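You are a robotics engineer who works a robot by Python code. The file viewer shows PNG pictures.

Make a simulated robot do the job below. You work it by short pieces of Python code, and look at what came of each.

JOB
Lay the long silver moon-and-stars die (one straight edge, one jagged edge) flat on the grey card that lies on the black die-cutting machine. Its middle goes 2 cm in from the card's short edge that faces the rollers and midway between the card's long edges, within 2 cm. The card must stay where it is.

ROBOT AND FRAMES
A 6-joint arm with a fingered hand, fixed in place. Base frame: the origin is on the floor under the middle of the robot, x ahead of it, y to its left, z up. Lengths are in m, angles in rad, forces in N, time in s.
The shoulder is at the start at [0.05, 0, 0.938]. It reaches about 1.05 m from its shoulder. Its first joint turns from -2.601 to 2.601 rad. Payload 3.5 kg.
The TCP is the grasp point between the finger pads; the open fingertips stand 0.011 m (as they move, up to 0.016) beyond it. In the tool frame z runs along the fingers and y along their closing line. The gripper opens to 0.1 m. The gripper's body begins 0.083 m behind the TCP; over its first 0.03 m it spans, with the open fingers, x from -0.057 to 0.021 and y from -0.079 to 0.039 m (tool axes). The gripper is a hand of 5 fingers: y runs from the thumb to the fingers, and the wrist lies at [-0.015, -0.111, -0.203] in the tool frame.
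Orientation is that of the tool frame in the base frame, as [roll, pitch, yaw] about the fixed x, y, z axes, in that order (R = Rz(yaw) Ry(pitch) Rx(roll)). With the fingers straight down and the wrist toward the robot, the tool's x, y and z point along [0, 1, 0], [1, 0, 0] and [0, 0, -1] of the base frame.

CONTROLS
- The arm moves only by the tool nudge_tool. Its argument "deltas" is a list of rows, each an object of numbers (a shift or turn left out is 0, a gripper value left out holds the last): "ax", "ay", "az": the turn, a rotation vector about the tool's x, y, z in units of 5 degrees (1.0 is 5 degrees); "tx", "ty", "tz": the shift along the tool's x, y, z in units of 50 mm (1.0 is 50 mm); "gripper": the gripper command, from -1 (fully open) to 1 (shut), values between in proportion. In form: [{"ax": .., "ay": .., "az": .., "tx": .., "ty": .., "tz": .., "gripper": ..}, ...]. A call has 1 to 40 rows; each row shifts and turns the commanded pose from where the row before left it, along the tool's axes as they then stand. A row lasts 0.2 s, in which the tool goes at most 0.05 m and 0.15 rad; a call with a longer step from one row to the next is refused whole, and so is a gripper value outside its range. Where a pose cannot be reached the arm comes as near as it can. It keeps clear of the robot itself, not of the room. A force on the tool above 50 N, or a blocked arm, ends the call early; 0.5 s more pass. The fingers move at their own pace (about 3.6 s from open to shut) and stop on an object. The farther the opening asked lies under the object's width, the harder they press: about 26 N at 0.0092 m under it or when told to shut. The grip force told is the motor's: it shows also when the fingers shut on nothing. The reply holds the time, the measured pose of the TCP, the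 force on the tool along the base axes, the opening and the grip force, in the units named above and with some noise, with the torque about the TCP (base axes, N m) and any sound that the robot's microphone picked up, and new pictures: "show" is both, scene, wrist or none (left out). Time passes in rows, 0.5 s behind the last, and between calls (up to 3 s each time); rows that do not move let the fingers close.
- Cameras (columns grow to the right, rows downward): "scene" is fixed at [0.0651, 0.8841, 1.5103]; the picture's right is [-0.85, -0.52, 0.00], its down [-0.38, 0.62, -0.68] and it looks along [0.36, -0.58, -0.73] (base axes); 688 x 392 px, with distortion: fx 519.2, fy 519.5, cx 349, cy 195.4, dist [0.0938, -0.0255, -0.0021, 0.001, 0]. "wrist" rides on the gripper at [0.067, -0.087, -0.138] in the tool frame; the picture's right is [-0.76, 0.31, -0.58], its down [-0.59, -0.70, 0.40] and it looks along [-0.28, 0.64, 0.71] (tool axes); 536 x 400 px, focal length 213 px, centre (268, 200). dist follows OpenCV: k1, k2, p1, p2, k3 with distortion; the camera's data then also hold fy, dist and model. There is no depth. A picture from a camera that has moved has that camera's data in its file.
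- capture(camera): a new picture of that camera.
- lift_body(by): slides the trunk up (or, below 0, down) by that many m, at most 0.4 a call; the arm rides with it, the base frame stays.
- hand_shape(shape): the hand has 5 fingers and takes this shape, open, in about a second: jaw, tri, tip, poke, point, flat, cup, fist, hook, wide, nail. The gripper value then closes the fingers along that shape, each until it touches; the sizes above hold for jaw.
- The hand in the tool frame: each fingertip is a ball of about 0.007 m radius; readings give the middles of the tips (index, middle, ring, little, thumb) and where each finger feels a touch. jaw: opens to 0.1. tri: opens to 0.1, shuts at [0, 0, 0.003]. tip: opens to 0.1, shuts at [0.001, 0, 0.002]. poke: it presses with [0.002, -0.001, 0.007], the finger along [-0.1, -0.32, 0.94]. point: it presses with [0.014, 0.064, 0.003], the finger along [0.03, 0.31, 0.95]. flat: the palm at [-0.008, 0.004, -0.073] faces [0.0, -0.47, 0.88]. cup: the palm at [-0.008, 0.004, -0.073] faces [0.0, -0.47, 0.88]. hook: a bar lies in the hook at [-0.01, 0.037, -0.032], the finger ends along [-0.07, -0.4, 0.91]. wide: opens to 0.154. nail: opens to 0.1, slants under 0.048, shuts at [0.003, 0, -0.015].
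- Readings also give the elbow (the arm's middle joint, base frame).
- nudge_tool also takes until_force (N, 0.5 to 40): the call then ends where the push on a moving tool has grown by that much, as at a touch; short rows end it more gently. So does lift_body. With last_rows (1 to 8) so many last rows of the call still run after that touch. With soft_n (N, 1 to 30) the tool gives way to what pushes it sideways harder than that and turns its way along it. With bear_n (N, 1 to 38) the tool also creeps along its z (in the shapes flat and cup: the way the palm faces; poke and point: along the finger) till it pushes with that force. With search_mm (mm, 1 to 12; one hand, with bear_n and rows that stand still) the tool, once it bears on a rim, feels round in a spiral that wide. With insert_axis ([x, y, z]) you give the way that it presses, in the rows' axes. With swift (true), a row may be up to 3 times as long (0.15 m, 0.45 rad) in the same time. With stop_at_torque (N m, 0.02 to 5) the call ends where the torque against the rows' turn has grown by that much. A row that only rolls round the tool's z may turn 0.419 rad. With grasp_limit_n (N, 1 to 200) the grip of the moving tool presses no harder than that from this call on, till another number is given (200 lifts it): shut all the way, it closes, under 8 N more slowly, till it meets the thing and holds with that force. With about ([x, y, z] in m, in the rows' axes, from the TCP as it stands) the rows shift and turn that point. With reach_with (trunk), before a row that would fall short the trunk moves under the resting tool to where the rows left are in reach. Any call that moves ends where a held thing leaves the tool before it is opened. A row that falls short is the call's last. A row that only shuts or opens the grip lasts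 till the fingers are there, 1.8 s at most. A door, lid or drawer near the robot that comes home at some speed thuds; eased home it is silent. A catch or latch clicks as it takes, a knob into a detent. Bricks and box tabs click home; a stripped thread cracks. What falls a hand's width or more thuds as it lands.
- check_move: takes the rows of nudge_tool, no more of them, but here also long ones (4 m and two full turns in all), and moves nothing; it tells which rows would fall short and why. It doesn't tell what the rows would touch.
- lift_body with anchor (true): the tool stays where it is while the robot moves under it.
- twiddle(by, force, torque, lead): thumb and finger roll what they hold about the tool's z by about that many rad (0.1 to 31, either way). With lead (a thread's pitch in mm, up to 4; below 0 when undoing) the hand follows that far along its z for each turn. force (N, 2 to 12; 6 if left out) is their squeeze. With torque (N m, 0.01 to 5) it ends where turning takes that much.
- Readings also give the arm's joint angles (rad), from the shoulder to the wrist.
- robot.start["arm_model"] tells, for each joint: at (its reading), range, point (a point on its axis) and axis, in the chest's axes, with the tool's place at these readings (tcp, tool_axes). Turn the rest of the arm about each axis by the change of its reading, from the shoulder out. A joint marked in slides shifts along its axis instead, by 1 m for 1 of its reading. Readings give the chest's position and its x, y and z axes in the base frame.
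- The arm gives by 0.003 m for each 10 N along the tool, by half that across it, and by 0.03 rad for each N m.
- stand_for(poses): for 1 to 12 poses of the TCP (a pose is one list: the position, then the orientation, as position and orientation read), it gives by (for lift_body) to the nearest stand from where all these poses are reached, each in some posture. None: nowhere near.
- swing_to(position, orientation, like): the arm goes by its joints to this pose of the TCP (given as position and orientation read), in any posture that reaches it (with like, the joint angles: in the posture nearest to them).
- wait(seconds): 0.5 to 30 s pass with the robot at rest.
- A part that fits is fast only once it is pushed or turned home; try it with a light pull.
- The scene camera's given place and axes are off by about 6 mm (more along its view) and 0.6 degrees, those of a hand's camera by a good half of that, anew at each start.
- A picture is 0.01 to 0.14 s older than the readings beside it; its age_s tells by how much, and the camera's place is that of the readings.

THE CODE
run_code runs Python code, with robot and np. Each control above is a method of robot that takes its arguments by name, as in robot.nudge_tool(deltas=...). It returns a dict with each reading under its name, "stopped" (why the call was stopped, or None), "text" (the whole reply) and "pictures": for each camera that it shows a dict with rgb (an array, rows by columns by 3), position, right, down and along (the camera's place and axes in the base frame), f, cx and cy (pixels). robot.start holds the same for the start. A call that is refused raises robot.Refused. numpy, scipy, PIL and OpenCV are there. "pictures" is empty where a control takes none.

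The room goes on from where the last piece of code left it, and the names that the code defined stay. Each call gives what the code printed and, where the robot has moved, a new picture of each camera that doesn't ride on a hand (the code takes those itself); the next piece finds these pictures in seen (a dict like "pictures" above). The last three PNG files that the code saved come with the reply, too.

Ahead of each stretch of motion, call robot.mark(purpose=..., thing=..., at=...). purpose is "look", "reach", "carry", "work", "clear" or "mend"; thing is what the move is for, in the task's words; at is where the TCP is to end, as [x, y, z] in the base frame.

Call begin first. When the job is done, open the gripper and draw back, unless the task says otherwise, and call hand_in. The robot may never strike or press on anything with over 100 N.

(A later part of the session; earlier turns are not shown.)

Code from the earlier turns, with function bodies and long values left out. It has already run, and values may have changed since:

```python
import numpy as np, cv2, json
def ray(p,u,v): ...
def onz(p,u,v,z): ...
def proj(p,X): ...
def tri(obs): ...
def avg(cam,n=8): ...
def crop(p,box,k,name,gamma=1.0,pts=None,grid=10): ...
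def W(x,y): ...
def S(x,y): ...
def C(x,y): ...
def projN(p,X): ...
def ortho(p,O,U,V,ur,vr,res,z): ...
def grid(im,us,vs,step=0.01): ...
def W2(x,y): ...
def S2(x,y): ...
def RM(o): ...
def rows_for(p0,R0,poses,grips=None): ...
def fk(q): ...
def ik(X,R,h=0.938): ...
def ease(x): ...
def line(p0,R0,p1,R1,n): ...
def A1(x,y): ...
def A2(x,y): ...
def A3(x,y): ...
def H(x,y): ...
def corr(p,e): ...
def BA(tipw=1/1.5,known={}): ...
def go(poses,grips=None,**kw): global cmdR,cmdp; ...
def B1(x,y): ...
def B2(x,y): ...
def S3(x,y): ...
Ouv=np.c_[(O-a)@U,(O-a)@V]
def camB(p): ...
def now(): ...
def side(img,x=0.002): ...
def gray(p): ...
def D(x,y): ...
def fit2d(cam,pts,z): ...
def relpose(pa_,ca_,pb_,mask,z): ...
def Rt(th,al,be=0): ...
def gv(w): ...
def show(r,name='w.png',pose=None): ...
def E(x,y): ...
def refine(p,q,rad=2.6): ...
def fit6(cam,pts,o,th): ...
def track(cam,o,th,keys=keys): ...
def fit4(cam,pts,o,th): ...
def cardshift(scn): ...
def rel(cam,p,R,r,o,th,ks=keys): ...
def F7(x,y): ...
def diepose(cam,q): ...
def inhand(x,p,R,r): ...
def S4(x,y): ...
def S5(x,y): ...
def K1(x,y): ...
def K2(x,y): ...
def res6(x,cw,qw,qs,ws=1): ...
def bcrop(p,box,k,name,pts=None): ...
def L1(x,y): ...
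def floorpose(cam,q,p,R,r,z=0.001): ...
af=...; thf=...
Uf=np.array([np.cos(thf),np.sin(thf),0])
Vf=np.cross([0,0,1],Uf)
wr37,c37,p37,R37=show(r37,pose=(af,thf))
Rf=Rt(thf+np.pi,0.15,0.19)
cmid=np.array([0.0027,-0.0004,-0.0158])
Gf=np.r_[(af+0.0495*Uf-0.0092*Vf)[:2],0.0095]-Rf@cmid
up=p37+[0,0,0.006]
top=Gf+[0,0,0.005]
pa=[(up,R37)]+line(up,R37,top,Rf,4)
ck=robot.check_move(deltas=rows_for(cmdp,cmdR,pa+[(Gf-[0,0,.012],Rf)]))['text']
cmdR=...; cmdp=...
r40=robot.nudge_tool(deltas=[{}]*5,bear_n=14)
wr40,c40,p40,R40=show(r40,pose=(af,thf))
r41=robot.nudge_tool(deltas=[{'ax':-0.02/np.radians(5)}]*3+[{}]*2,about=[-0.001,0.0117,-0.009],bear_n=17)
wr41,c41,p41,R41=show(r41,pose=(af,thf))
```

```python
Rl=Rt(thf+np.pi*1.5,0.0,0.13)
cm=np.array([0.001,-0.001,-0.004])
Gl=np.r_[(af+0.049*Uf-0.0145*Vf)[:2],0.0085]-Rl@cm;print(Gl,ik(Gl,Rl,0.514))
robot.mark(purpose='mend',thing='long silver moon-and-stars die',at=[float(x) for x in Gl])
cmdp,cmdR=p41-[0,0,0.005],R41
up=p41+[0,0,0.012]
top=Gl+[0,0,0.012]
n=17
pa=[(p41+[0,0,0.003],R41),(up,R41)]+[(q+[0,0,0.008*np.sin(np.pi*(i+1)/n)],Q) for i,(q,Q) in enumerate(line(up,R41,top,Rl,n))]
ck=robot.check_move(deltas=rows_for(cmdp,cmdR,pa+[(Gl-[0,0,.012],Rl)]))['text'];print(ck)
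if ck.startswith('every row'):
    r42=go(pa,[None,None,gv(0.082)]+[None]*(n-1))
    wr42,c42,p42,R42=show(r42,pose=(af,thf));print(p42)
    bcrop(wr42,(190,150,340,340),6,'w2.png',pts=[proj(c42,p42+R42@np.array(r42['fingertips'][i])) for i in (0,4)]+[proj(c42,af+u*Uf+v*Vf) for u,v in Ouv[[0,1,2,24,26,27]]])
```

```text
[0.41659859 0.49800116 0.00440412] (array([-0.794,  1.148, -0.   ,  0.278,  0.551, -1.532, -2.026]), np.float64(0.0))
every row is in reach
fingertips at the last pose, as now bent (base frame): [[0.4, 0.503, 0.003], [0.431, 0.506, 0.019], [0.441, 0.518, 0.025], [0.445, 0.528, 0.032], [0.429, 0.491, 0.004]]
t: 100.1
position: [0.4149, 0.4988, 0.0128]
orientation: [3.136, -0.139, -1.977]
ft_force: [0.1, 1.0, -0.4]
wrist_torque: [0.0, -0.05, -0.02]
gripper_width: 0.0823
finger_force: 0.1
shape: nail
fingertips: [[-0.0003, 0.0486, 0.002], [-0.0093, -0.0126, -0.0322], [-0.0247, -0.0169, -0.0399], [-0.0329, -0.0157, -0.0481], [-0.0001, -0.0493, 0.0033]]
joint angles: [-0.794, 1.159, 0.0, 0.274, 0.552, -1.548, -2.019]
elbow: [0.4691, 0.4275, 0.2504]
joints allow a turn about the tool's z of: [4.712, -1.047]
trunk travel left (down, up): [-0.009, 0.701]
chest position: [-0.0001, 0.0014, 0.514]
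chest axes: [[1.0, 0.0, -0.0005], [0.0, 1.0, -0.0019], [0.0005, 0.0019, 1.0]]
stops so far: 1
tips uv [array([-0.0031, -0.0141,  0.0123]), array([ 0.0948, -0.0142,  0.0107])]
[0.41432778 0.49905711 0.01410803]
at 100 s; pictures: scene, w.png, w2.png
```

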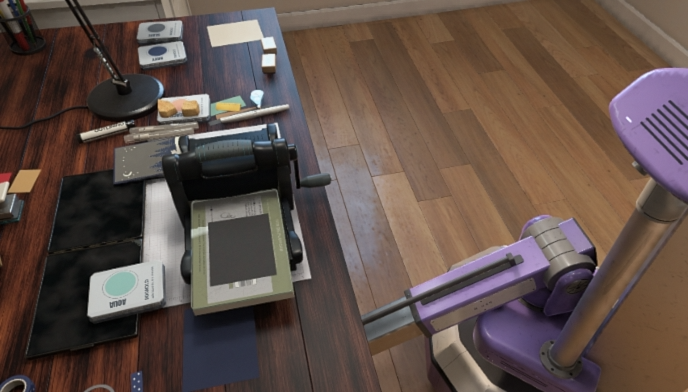

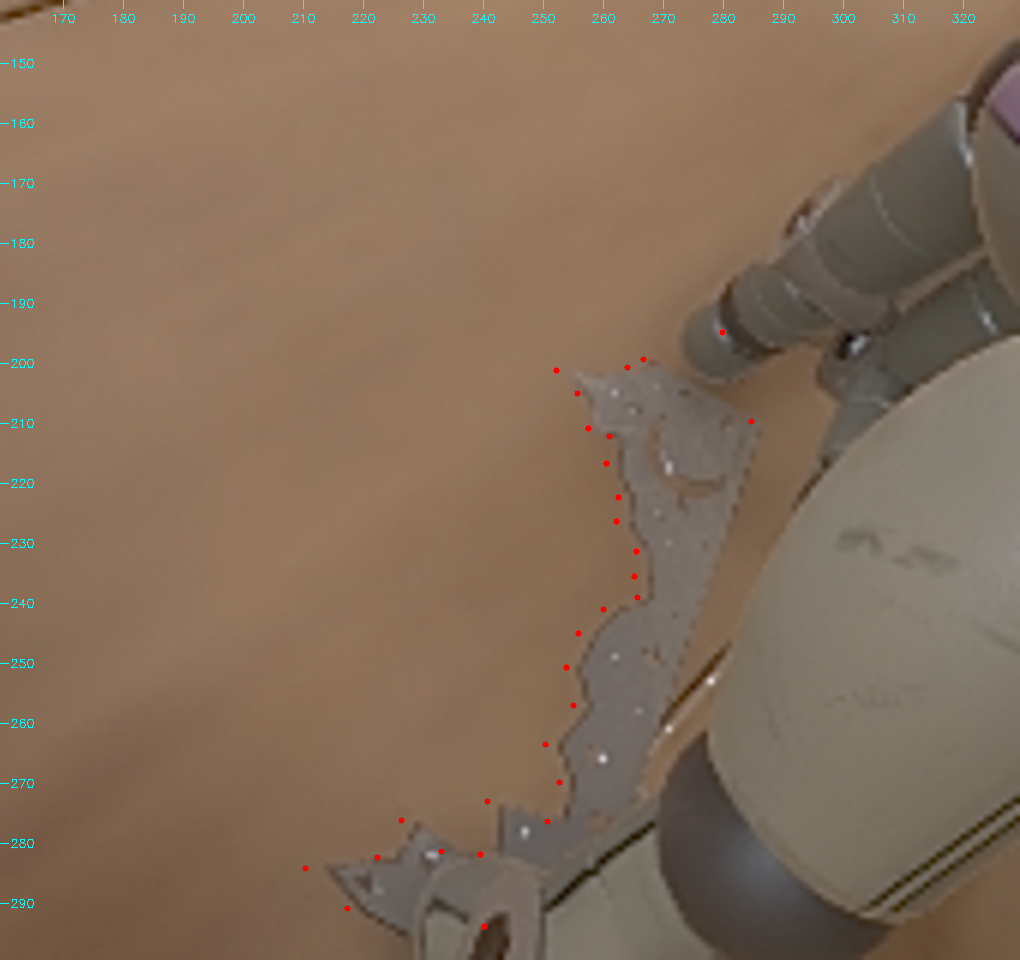

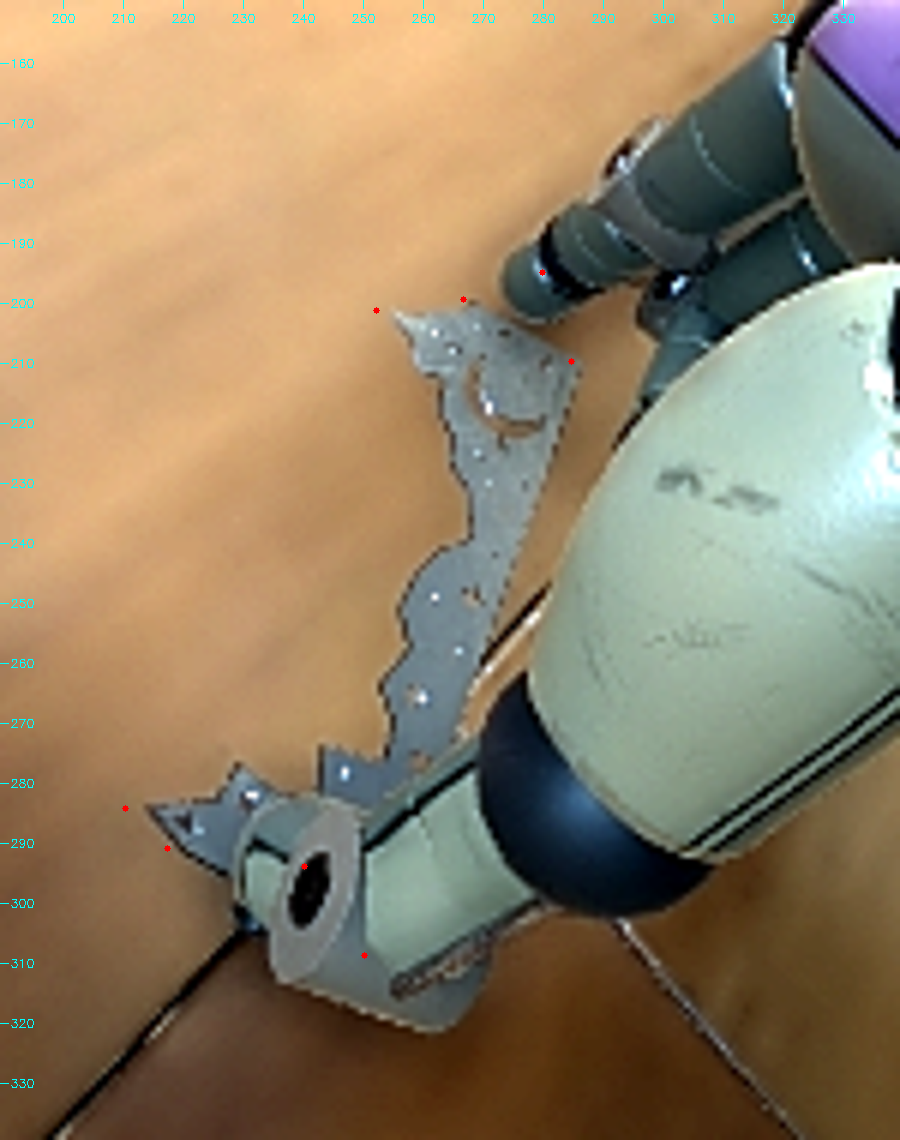

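```python
Rf=Rt(thf+np.pi,0.18,0.04)
cm=np.array([0.0007,0.0,0.0033])
Gf=np.r_[(af+0.050*Uf-0.007*Vf)[:2],0.009]-Rf@cm;print(Gf)
robot.mark(purpose='mend',thing='long silver moon-and-stars die',at=[float(x) for x in Gf])
cmdp,cmdR=p42,R42
up=p42+[0,0,0.012];top=Gf+[0,0,0.008]
pa=line(up,R42,top,Rf,17)
ck=robot.check_move(deltas=rows_for(cmdp,cmdR,[(up,R42)]+pa+[(Gf-[0,0,.012],Rf)]))['text'];print(ck)
if ck.startswith('every row'):
    go([(up,R42)])
    robot.hand_shape(shape='tip')
    r43=go(pa,[gv(0.008)]+[None]*16)
    wr43,c43,p43,R43=show(r43,pose=(af,thf));print(p43)
    bcrop(wr43,(185,175,325,295),8,'w2.png')
```

```text
[0.42222426 0.50386243 0.01221622]
every row is in reach
fingertips at the last pose, as now bent (base frame): [[0.441, 0.546, -0.012], [0.429, 0.493, 0.032], [0.442, 0.484, 0.04], [0.451, 0.482, 0.048], [0.403, 0.458, 0.005]]
t: 100.6
position: [0.4139, 0.4964, 0.0249]
orientation: [3.138, -0.139, -1.979]
ft_force: [0.1, 0.0, -0.1]
wrist_torque: [0.0, 0.01, -0.01]
gripper_width: 0.0823
finger_force: 0.1
shape: nail
fingertips: [[-0.0003, 0.0486, 0.002], [-0.0093, -0.0126, -0.0322], [-0.0247, -0.0169, -0.0399], [-0.0329, -0.0157, -0.0481], [-0.0001, -0.0493, 0.0033]]
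joint angles: [-0.792, 1.173, 0.0, 0.267, 0.552, -1.559, -2.011]
elbow: [0.4717, 0.4251, 0.2637]
joints allow a turn about the tool's z of: [4.712, -1.222]
trunk travel left (down, up): [-0.009, 0.701]
chest position: [-0.0001, 0.0013, 0.514]
chest axes: [[1.0, 0.0, -0.0004], [0.0, 1.0, -0.0018], [0.0004, 0.0018, 1.0]]
stops so far: 1
t: 105.3
position: [0.4233, 0.5026, 0.0181]
orientation: [-2.963, -0.039, 2.728]
ft_force: [-0.2, -0.3, 0.8]
wrist_torque: [0.0, 0.02, -0.03]
gripper_width: 0.0088
finger_force: 0.0
shape: tip
fingertips: [[0.001, 0.0119, 0.003], [-0.0089, -0.011, -0.0335], [-0.0242, -0.0173, -0.0409], [-0.0343, -0.0158, -0.0487], [-0.0006, -0.0123, 0.0033]]
joint angles: [-0.864, 1.115, 0.0, 0.145, 0.262, -0.691, -0.452]
elbow: [0.3522, 0.3567, 0.2838]
joints allow a turn about the tool's z of: [2.793, -2.094]
trunk travel left (down, up): [-0.009, 0.701]
chest position: [-0.0002, 0.0013, 0.514]
chest axes: [[1.0, 0.0, -0.0003], [0.0, 1.0, -0.0017], [0.0003, 0.0017, 1.0]]
stops so far: 1
tips uv [array([0.0499, 0.0039, 0.0152]), array([ 0.0516, -0.02  ,  0.0192])]
[0.42209994 0.50296879 0.02027153]
at 105 s; pictures: scene, w.png, w2.png
```

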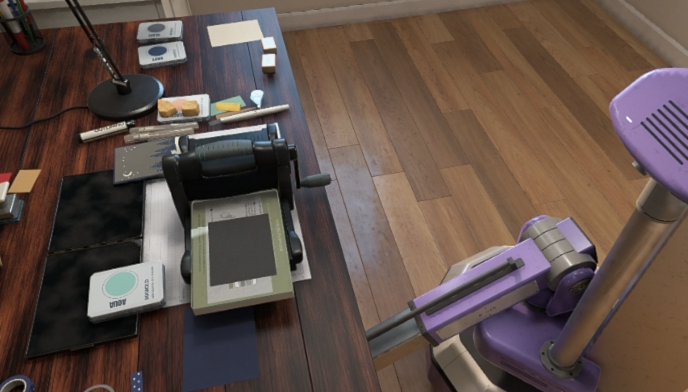

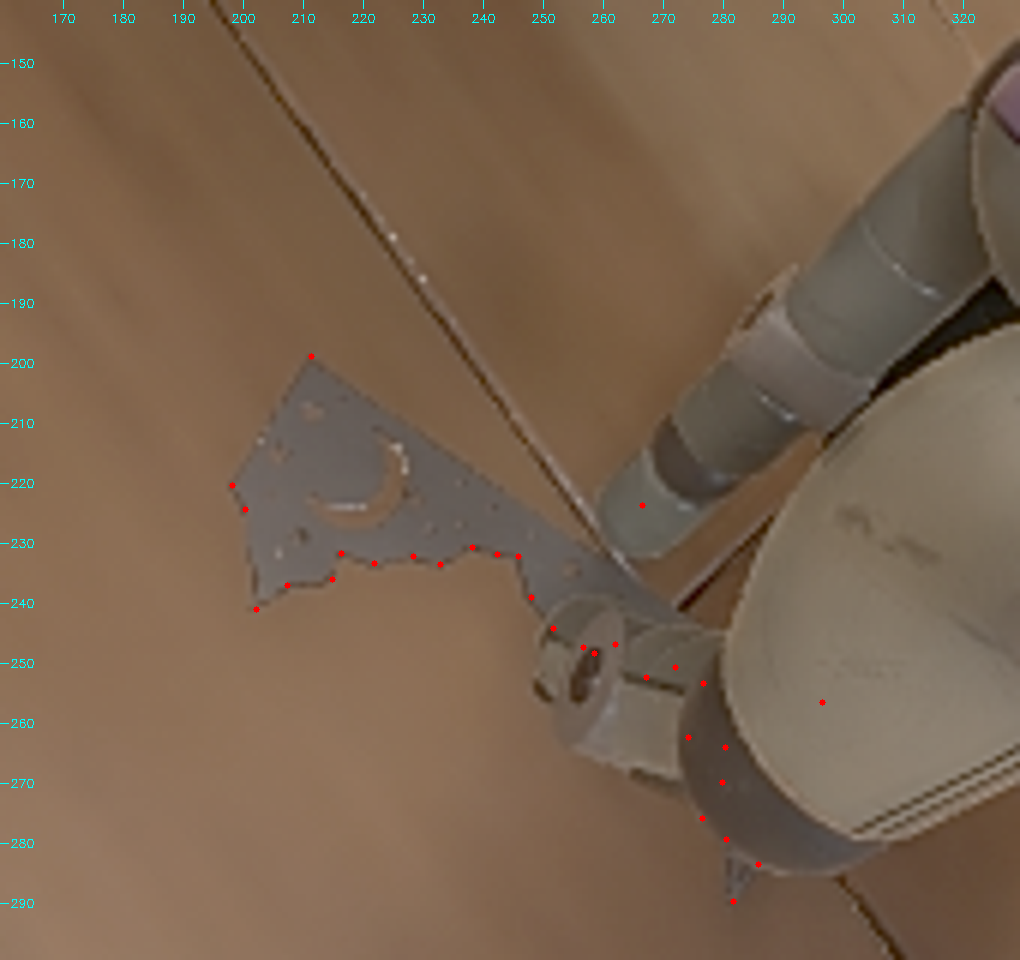

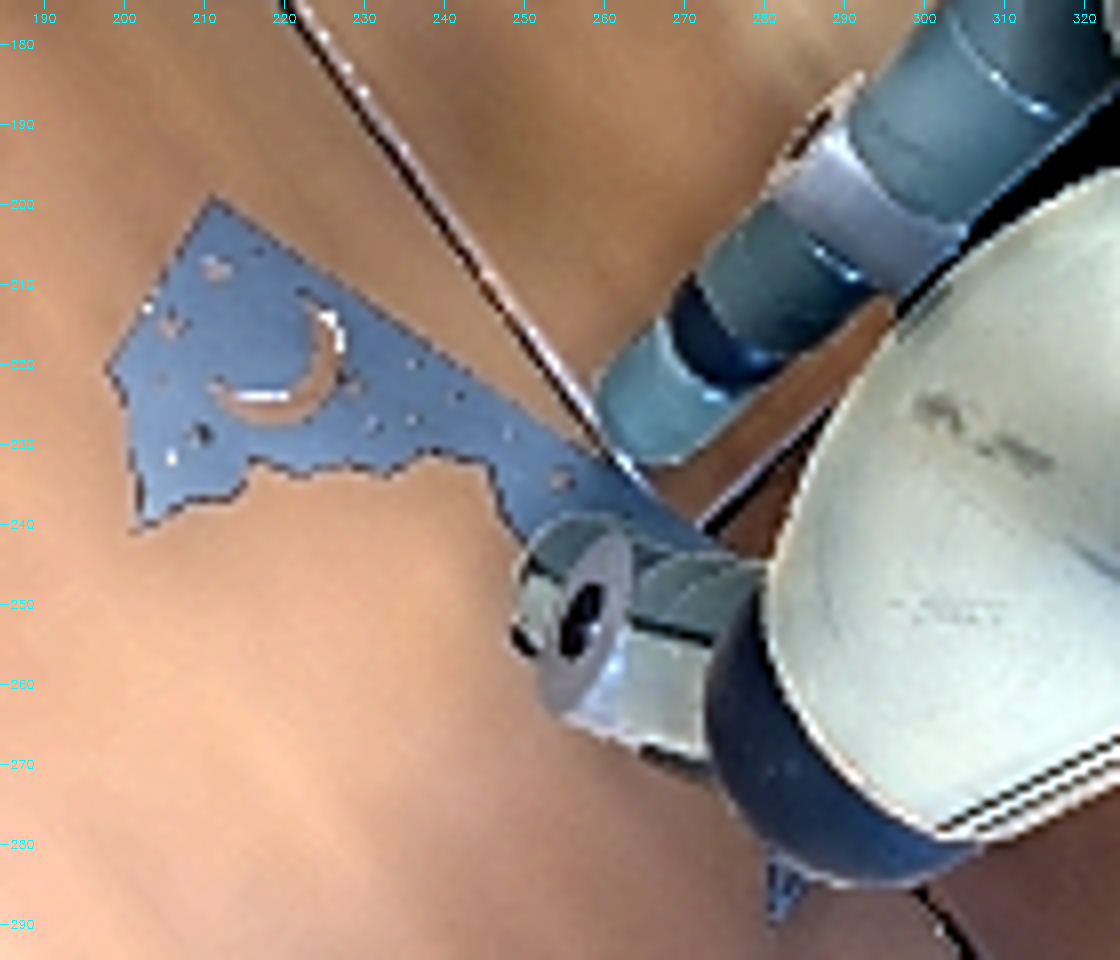

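```python
Rf=Rt(thf+np.pi,0.06,0.04)
Gf=np.r_[(af+0.050*Uf-0.007*Vf)[:2],0.009]-Rf@cm
cmdp,cmdR=p43,R43
top=Gf+[0,0,0.004]
r44=go(line(p43,R43,top,Rf,2)+[(top-[0,0,d],Rf) for d in np.arange(0.001,0.0095,0.001)],until_force=5)
wr44,c44,p44,R44=show(r44,pose=(af,thf));print(p44)
inhand(np.r_[af,thf],p44,R44,r44)
```

```text
t: 107.6
position: [0.4226, 0.5024, 0.0117]
orientation: [-3.081, -0.039, 2.727]
ft_force: [-0.8, -0.1, 3.6]
wrist_torque: [-0.06, 0.05, 0.01]
gripper_width: 0.0066
finger_force: 0.1
shape: tip
fingertips: [[0.001, 0.0119, 0.003], [-0.0089, -0.011, -0.0335], [-0.0242, -0.0173, -0.0409], [-0.0343, -0.0158, -0.0487], [0.0007, -0.012, 0.0042]]
touch: [-, -, -, -, [0.0042, -0.0137, 0.0126]]
joint angles: [-0.852, 1.072, 0.0, 0.131, 0.387, -0.548, -0.571]
elbow: [0.3468, 0.3373, 0.2683]
joints allow a turn about the tool's z of: [0.175, -2.618]
trunk travel left (down, up): [-0.01, 0.7]
chest position: [-0.0002, 0.0012, 0.514]
chest axes: [[1.0, 0.0, -0.0001], [0.0, 1.0, -0.0015], [0.0001, 0.0015, 1.0]]
stops so far: 1
stopped in row 9: the force on the tool changed by as much as was asked; the commanded pose now lies on the row's line, as far along as the tool got
tips uv [array([0.0504, 0.0057, 0.011 ]), array([ 0.0506, -0.0182,  0.0112])]
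[0.42301385 0.5039754  0.01465632]
   tip 0 [50.4  5.7 10. ]
   tip 4 [ 50.6 -18.2  10.2]
   touch [ 46.8 -20.4   2.1]
at 108 s; pictures: scene, w.png
```

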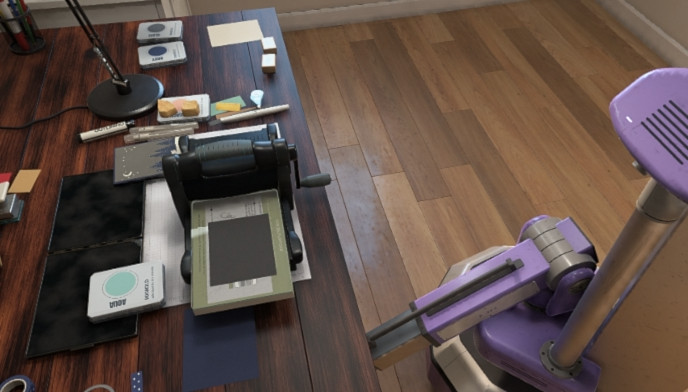

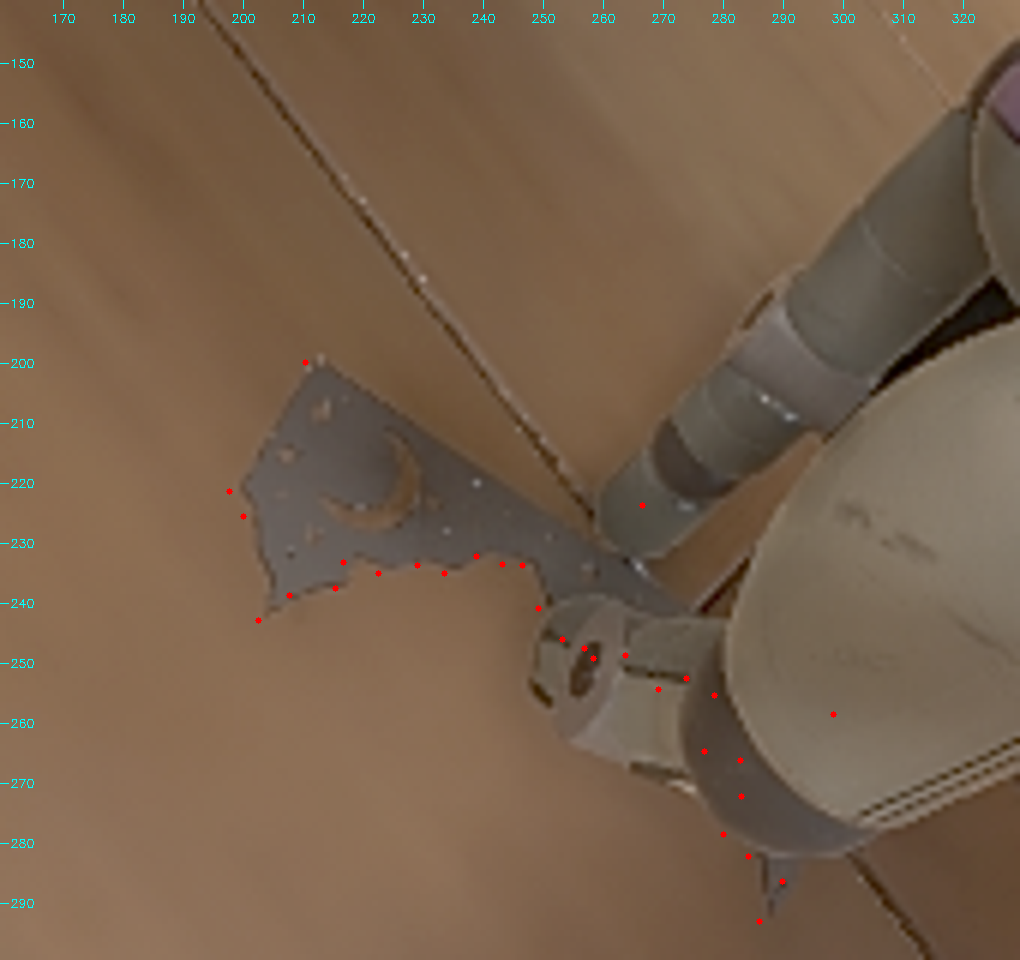

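```python
k=1/np.radians(5)
r45=robot.nudge_tool(deltas=[{'ax':0.02*k,'ay':0.023*k}]*3+[{}]*3,about=[0.002,-0.0137,0.0126],bear_n=5);print(r45['text'])
wr45,c45,p45,R45=show(r45,pose=(af,thf));print(p45)
inhand(np.r_[af,thf],p45,R45,r45)
```

```text
t: 109.4
position: [0.4231, 0.5056, 0.01]
orientation: [-3.026, -0.108, 2.72]
ft_force: [0.8, -0.3, 5.2]
mean force: [1.26, 0.39, 5.61]
wrist_torque: [0.08, -0.03, -0.03]
gripper_width: 0.0201
finger_force: 0.1
shape: tip
fingertips: [[0.0004, 0.0111, 0.0023], [-0.0089, -0.011, -0.0335], [-0.0242, -0.0173, -0.0409], [-0.0343, -0.0158, -0.0487], [-0.0004, -0.0123, 0.0034]]
touch: [[0.0036, 0.0151, 0.0099], -, -, -, -]
joint angles: [-0.833, 1.087, 0.0, 0.147, 0.421, -0.646, -0.569]
elbow: [0.3629, 0.3431, 0.2698]
joints allow a turn about the tool's z of: [2.967, -2.094]
trunk travel left (down, up): [-0.01, 0.7]
chest position: [-0.0003, 0.0011, 0.514]
chest axes: [[1.0, 0.0, -0.0001], [0.0, 1.0, -0.0014], [0.0001, 0.0014, 1.0]]
stops so far: 1
tips uv [array([0.0507, 0.0065, 0.0079]), array([ 0.0514, -0.0169,  0.0095])]
[0.42360982 0.50563337 0.01143487]
   tip 0 [50.7  6.5  6.9]
   tip 4 [ 51.4 -16.9   8.5]
   touch [46.7  9.7 -0.7]
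at 110 s; pictures: scene, w.png
```

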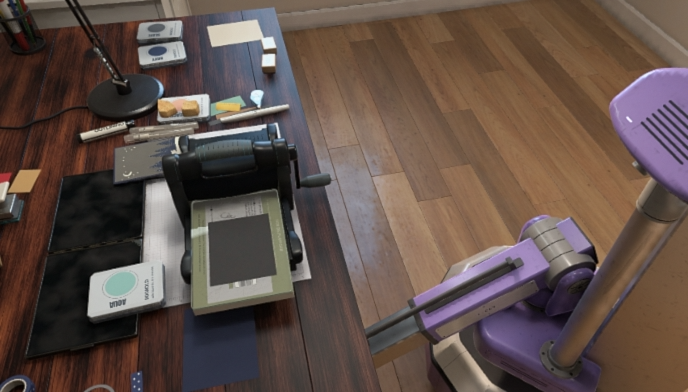

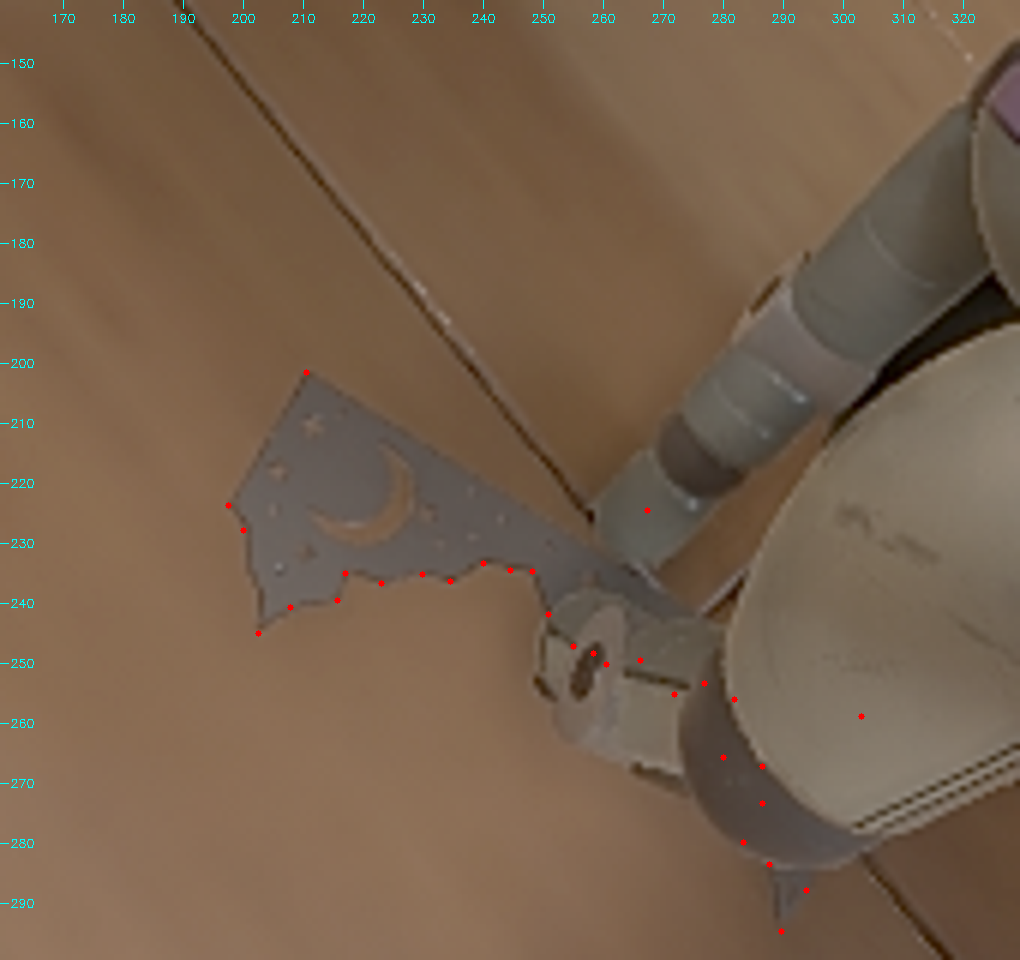

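```python
Rf=Rt(thf+np.pi,0.06,0.05)
Gf=np.r_[(af+0.0135*Uf-0.0175*Vf)[:2],0.009]-Rf@np.array([0,0,0.0033]);print(Gf,ik(Gf,Rf,0.514))
robot.mark(purpose='mend',thing='long silver moon-and-stars die',at=[float(x) for x in Gf])
cmdp,cmdR=p45,R45
up=p45+[0,0,0.018];top=Gf+[0,0,0.006]
pa=line(up,R45,top,Rf,12)
ck=robot.check_move(deltas=rows_for(cmdp,cmdR,[(up,R45)]+pa+[(Gf-[0,0,.012],Rf)]))['text'];print(ck)
if ck.startswith('every row'):
    go([(p45+[0,0,.008],R45),(up,R45)])
    print(robot.hand_shape(shape='tri')['text'])
    r46=go(pa,[gv(0.021)]+[None]*11)
    wr46,c46,p46,R46=show(r46,pose=(af,thf));print(p46)
    bcrop(wr46,(215,175,355,295),8,'w2.png',pts=[proj(c46,p46+R46@np.array(r46['fingertips'][i])) for i in (0,1,4)])
```

```text
[0.38379287 0.50865082 0.01228994] (array([-0.911,  1.054,  0.   ,  0.115,  0.36 , -0.52 , -0.499]), np.float64(0.0))
every row is in reach
fingertips at the last pose, as now bent (base frame): [[0.385, 0.515, -0.003], [0.39, 0.495, 0.032], [0.402, 0.484, 0.039], [0.412, 0.481, 0.047], [0.379, 0.497, -0.004]]
t: 111.1
position: [0.4243, 0.5039, 0.0273]
orientation: [-3.022, -0.107, 2.722]
ft_force: [-0.3, 0.8, 0.4]
wrist_torque: [0.04, 0.02, 0.0]
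gripper_width: 0.0071
finger_force: 0.0
shape: tip
fingertips: [[0.001, 0.0109, 0.0032], [-0.0084, -0.0118, -0.0336], [-0.0237, -0.0156, -0.0407], [-0.0343, -0.0158, -0.0487], [-0.0004, -0.0123, 0.0034]]
joint angles: [-0.833, 1.112, 0.0, 0.138, 0.405, -0.67, -0.552]
elbow: [0.3617, 0.3442, 0.2855]
joints allow a turn about the tool's z of: [3.142, -2.269]
trunk travel left (down, up): [-0.009, 0.701]
chest position: [-0.0002, 0.0013, 0.514]
chest axes: [[1.0, 0.0, -0.0003], [0.0, 1.0, -0.0017], [0.0003, 0.0017, 1.0]]
stops so far: 1
t: 112.0
position: [0.4242, 0.5039, 0.0275]
orientation: [-3.022, -0.107, 2.722]
ft_force: [-0.2, 0.1, -0.4]
wrist_torque: [0.01, 0.01, 0.01]
gripper_width: 0.0976
finger_force: 0.1
shape: tri
fingertips: [[0.0086, 0.0548, -0.0002], [-0.009, 0.0508, 0.0042], [-0.0237, -0.0156, -0.0407], [-0.0343, -0.0158, -0.0487], [0.0002, -0.0561, 0.004]]
joint angles: [-0.833, 1.112, 0.0, 0.138, 0.405, -0.67, -0.552]
elbow: [0.3617, 0.3442, 0.2855]
trunk travel left (down, up): [-0.009, 0.701]
chest position: [-0.0001, 0.0013, 0.514]
chest axes: [[1.0, 0.0, -0.0003], [0.0, 1.0, -0.0017], [0.0003, 0.0017, 1.0]]
stops so far: 1
t: 114.9
position: [0.3839, 0.5066, 0.017]
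orientation: [-3.088, -0.053, 2.731]
ft_force: [0.0, 0.3, -0.6]
wrist_torque: [0.0, 0.03, -0.05]
gripper_width: 0.02
finger_force: 0.0
shape: tri
fingertips: [[0.009, 0.0175, 0.004], [-0.009, 0.0179, 0.0039], [-0.0237, -0.0156, -0.0407], [-0.0343, -0.0158, -0.0487], [-0.0008, -0.0195, 0.0032]]
joint angles: [-0.904, 1.058, 0.0, 0.11, 0.38, -0.522, -0.517]
elbow: [0.3172, 0.3346, 0.2751]
joints allow a turn about the tool's z of: [0.175, -2.793]
trunk travel left (down, up): [-0.009, 0.701]
chest position: [-0.0002, 0.0013, 0.514]
chest axes: [[1.0, 0.0, -0.0002], [0.0, 1.0, -0.0017], [0.0002, 0.0017, 1.0]]
stops so far: 1
tips uv [array([ 0.0048, -0.002 ,  0.0121]), array([ 0.0148, -0.0388,  0.0143])]
[0.38342197 0.50673992 0.01649949]
at 115 s; pictures: scene, w.png, w2.png
```

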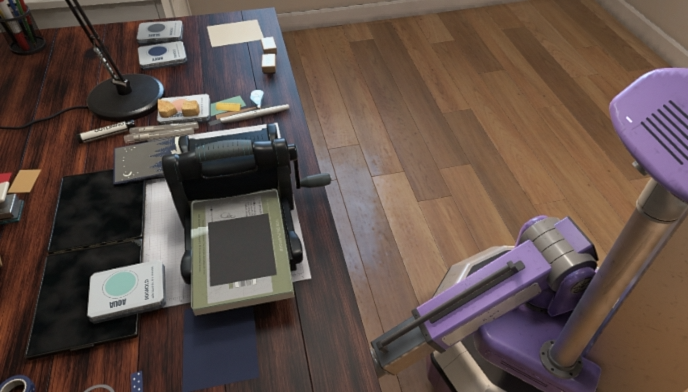

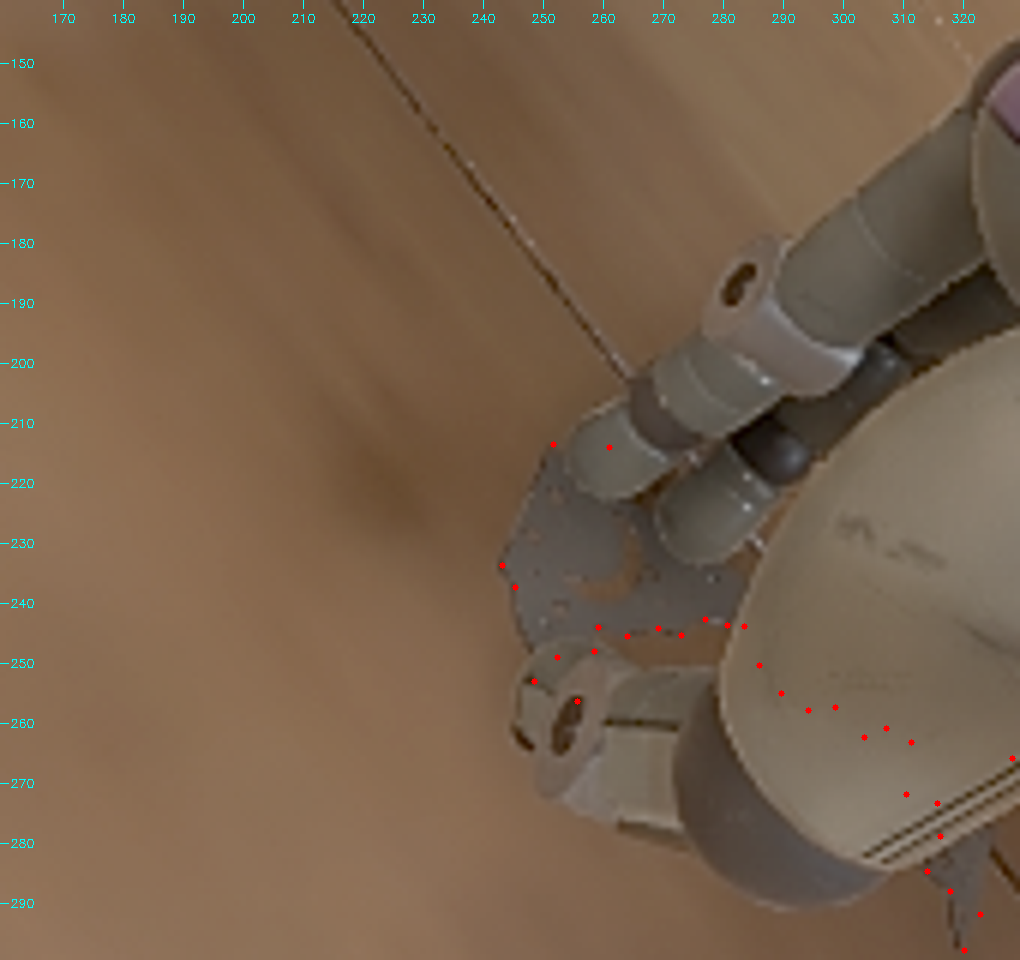

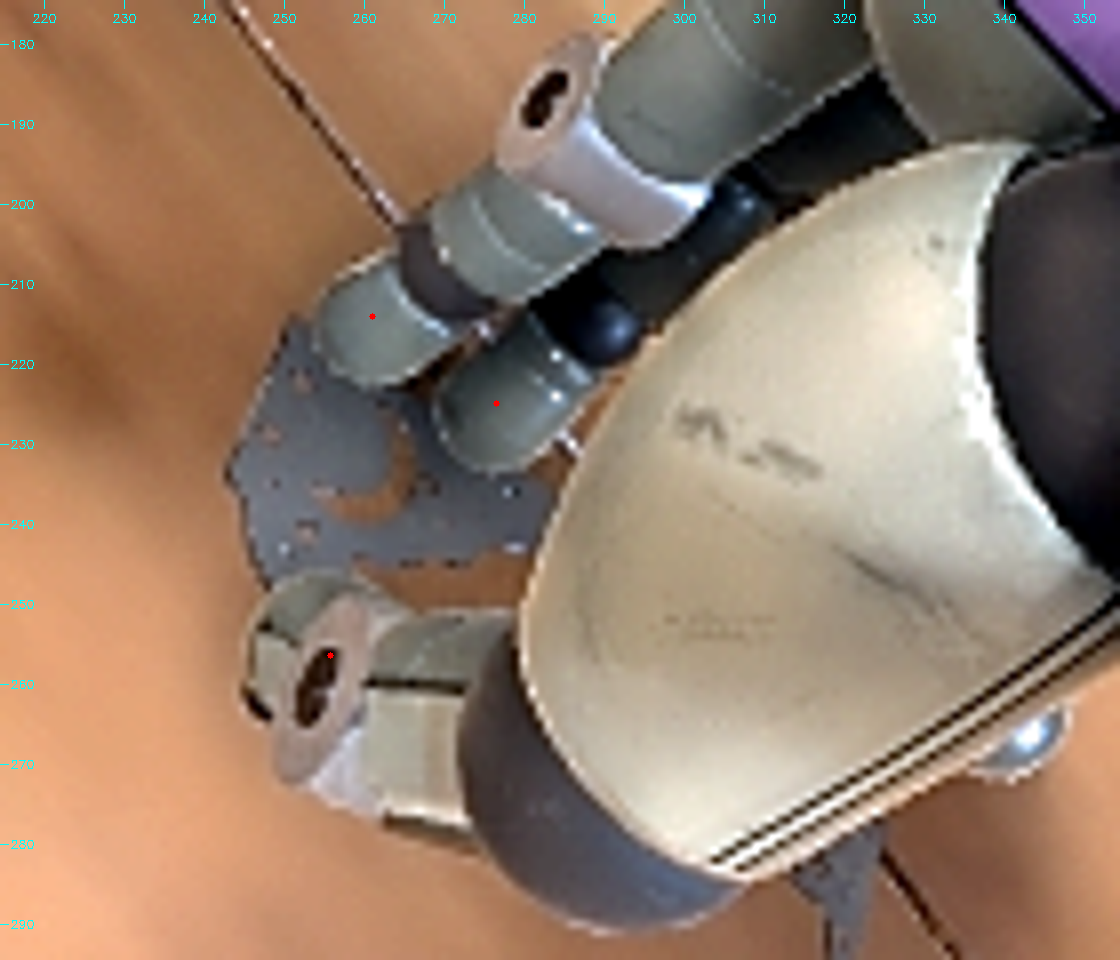

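```python
Rf=Rt(thf+np.pi,0.02,0.0)
Gf=np.r_[(af+0.0135*Uf-0.0165*Vf)[:2],0.009]-Rf@np.array([0,0,0.0033])
cmdp,cmdR=p46,R46
top=Gf+[0,0,0.003]
r47=go(line(p46,R46,top,Rf,2)+[(top-[0,0,d],Rf) for d in np.arange(0.001,0.0085,0.001)],until_force=9)
wr47,c47,p47,R47=show(r47,pose=(af,thf));print(p47)
inhand(np.r_[af,thf],p47,R47,r47)
```

```text
t: 117.6
position: [0.3844, 0.5109, 0.013]
orientation: [-3.122, 0.001, 2.732]
ft_force: [-0.2, 1.0, 1.9]
wrist_torque: [0.04, -0.05, -0.01]
gripper_width: 0.0186
finger_force: 0.2
shape: tri
fingertips: [[0.009, 0.0175, 0.004], [-0.0088, 0.0178, 0.004], [-0.0237, -0.0156, -0.0407], [-0.0343, -0.0158, -0.0487], [-0.0007, -0.0183, 0.0032]]
touch: [-, [-0.0131, 0.0192, 0.0127], -, -, -]
joint angles: [-0.927, 1.044, 0.0, 0.108, 0.318, -0.449, -0.478]
elbow: [0.3005, 0.3388, 0.2732]
joints allow a turn about the tool's z of: [0.0, -2.793]
trunk travel left (down, up): [-0.01, 0.7]
chest position: [-0.0003, 0.0012, 0.514]
chest axes: [[1.0, 0.0, 0.0], [0.0, 1.0, -0.0016], [0.0, 0.0016, 1.0]]
stops so far: 1
stopped in row 10: the force on the tool changed by as much as was asked; the commanded pose now lies on the row's line, as far along as the tool got
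tips uv [array([0.0041, 0.0018, 0.0089]), array([ 0.0137, -0.034 ,  0.0105])]
[0.3838824  0.51038435 0.01329489]
   tip 0 [4.1 1.8 7.9]
   tip 4 [ 13.7 -34.    9.5]
   touch [26.2  3.2 -0.8]
at 118 s; pictures: scene, w.png
```

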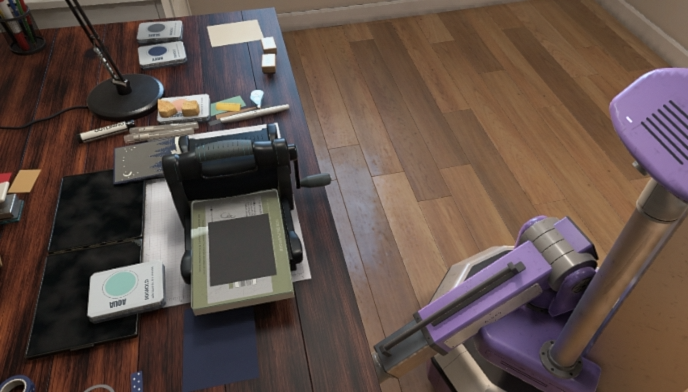

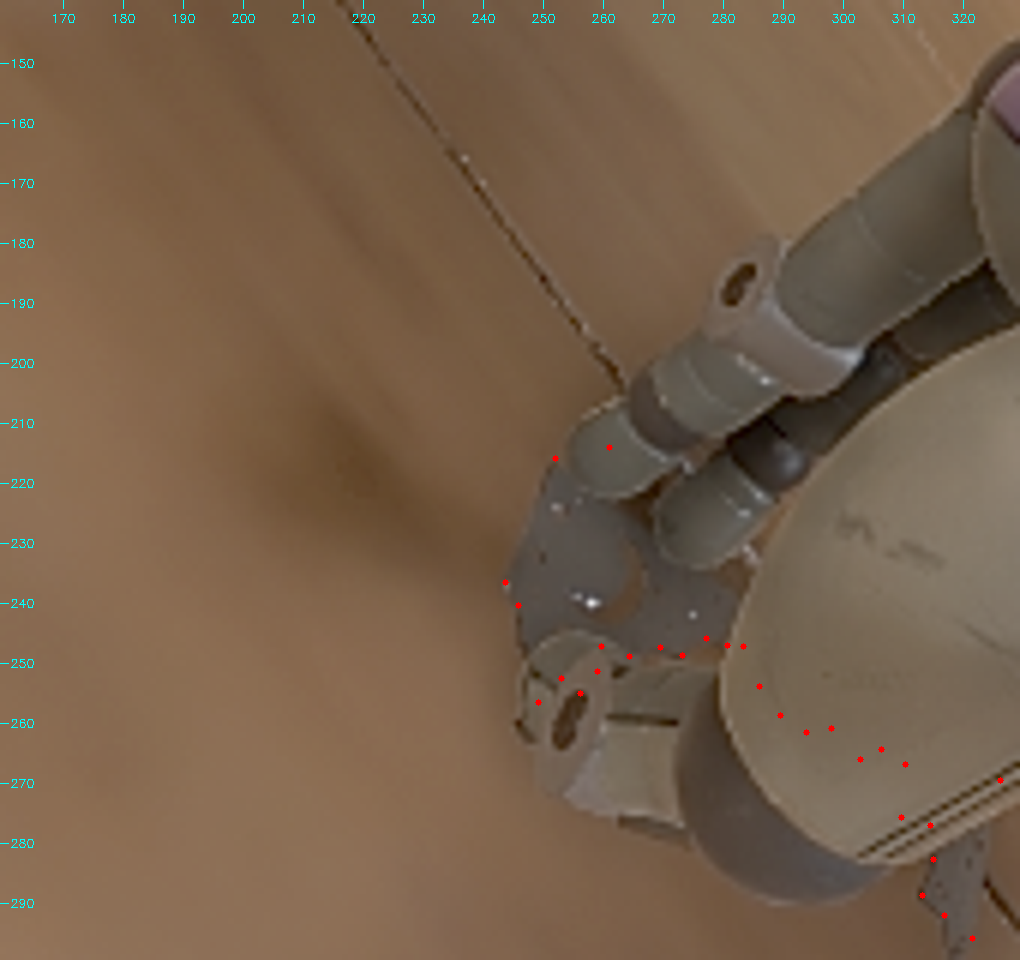

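```python
r48=robot.nudge_tool(deltas=[{'ax':-0.01*k,'ay':-0.0133*k,'ty':-0.0003/0.05}]*3+[{}]*3,about=[-0.009,0.0192,0.0127],bear_n=8);print(r48['text'])
wr48,c48,p48,R48=show(r48,pose=(af,thf));print(p48)
inhand(np.r_[af,thf],p48,R48,r48)
```

```text
t: 118.6
position: [0.3846, 0.5093, 0.012]
orientation: [-3.141, 0.037, 2.729]
ft_force: [-0.9, 1.1, 7.3]
wrist_torque: [-0.01, 0.03, 0.04]
gripper_width: 0.0196
finger_force: 0.1
shape: tri
fingertips: [[0.009, 0.0175, 0.004], [-0.0088, 0.0178, 0.004], [-0.0237, -0.0156, -0.0407], [-0.0343, -0.0158, -0.0487], [-0.0002, -0.0165, 0.0024]]
touch: [-, [-0.0048, 0.0178, 0.0121], -, -, [0.0046, -0.0191, 0.0117]]
joint angles: [-0.941, 1.033, 0.0, 0.103, 0.257, -0.403, -0.433]
elbow: [0.2943, 0.3341, 0.2683]
out of reach, approached as far as the arm can: row 4 (row 4: the arm would meet the robot's body; short by 0.0 m and 0.0 rad)
joints allow a turn about the tool's z of: [0.0, -2.793]
trunk travel left (down, up): [-0.01, 0.7]
chest position: [-0.0004, 0.0011, 0.5141]
chest axes: [[1.0, 0.0, 0.0002], [0.0, 1.0, -0.0013], [-0.0002, 0.0013, 1.0]]
stops so far: 1
tips uv [array([ 0.0047, -0.0007,  0.0081]), array([ 0.0137, -0.0347,  0.01  ])]
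[0.38322536 0.5078989  0.01243115]
   tip 0 [ 4.7 -0.7  7.1]
   tip 4 [ 13.7 -34.7   9. ]
   touch [18.8 -0.4 -0.5]
   touch [  9.2 -37.3  -0.4]
at 119 s; pictures: scene, w.png
```

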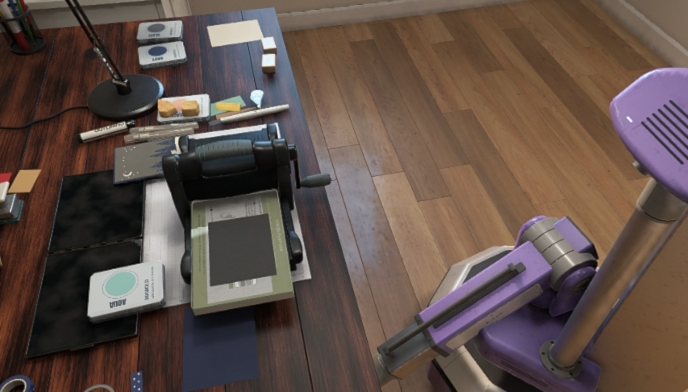

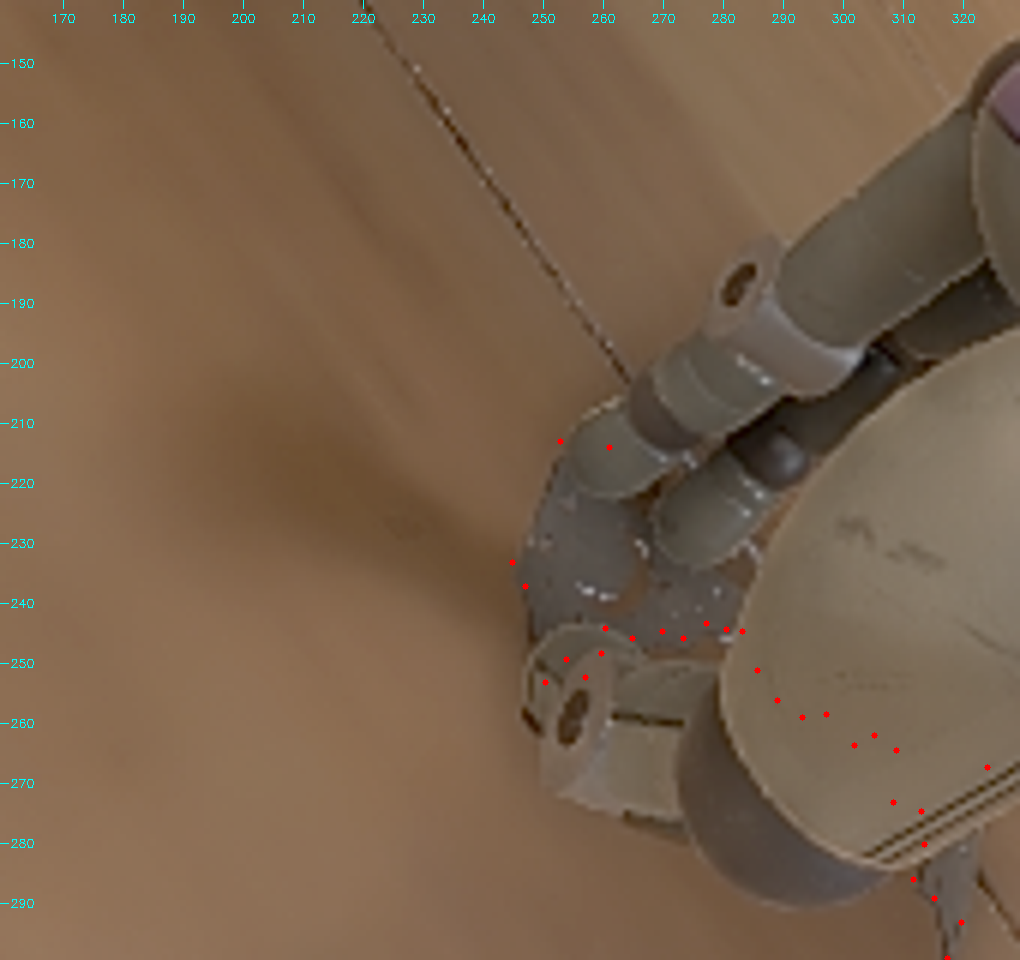

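```python
r49=robot.nudge_tool(deltas=[{'ay':0.015*k,'tx':-0.0015/0.05},{'gripper':1.0},{},{},{}],about=[-0.002,0.0,0.012],grasp_limit_n=4);print(r49['text'])
wr49,c49,p49,R49=show(r49,pose=(af,thf));print(p49)
inhand(np.r_[af,thf],p49,R49,r49)
bcrop(wr49,(215,175,355,305),8,'w2.png')
```

```text
t: 121.4
position: [0.3851, 0.5084, 0.0121]
orientation: [-3.137, 0.023, 2.737]
ft_force: [0.5, 0.2, 0.4]
mean force: [-2.31, -3.46, 8.9]
wrist_torque: [0.01, 0.0, -0.02]
gripper_width: 0.0053
finger_force: 3.8
shape: tri
fingertips: [[0.0081, 0.0014, -0.0004], [-0.0078, 0.0069, 0.0015], [-0.0231, -0.0195, -0.0501], [-0.0318, -0.017, -0.0581], [-0.0007, -0.0092, 0.0009]]
joint angles: [-0.93, 1.035, 0.0, 0.103, 0.309, -0.419, -0.485]
elbow: [0.2983, 0.3336, 0.2703]
joints allow a turn about the tool's z of: [0.0, -2.793]
trunk travel left (down, up): [-0.009, 0.701]
chest position: [-0.0002, 0.0014, 0.5139]
chest axes: [[1.0, 0.0, -0.0001], [0.0, 1.0, -0.0017], [0.0001, 0.0017, 1.0]]
stops so far: 1
stopped in row 5: the held thing left the tool; the commanded pose is now the measured one
tips uv [array([ 0.0066, -0.017 ,  0.0131]), array([ 0.0155, -0.0276,  0.012 ])]
[0.38430691 0.5072256  0.01283924]
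   tip 0 [  6.6 -17.   12.1]
   tip 4 [ 15.5 -27.6  11. ]
at 121 s; pictures: scene, w.png, w2.png
```

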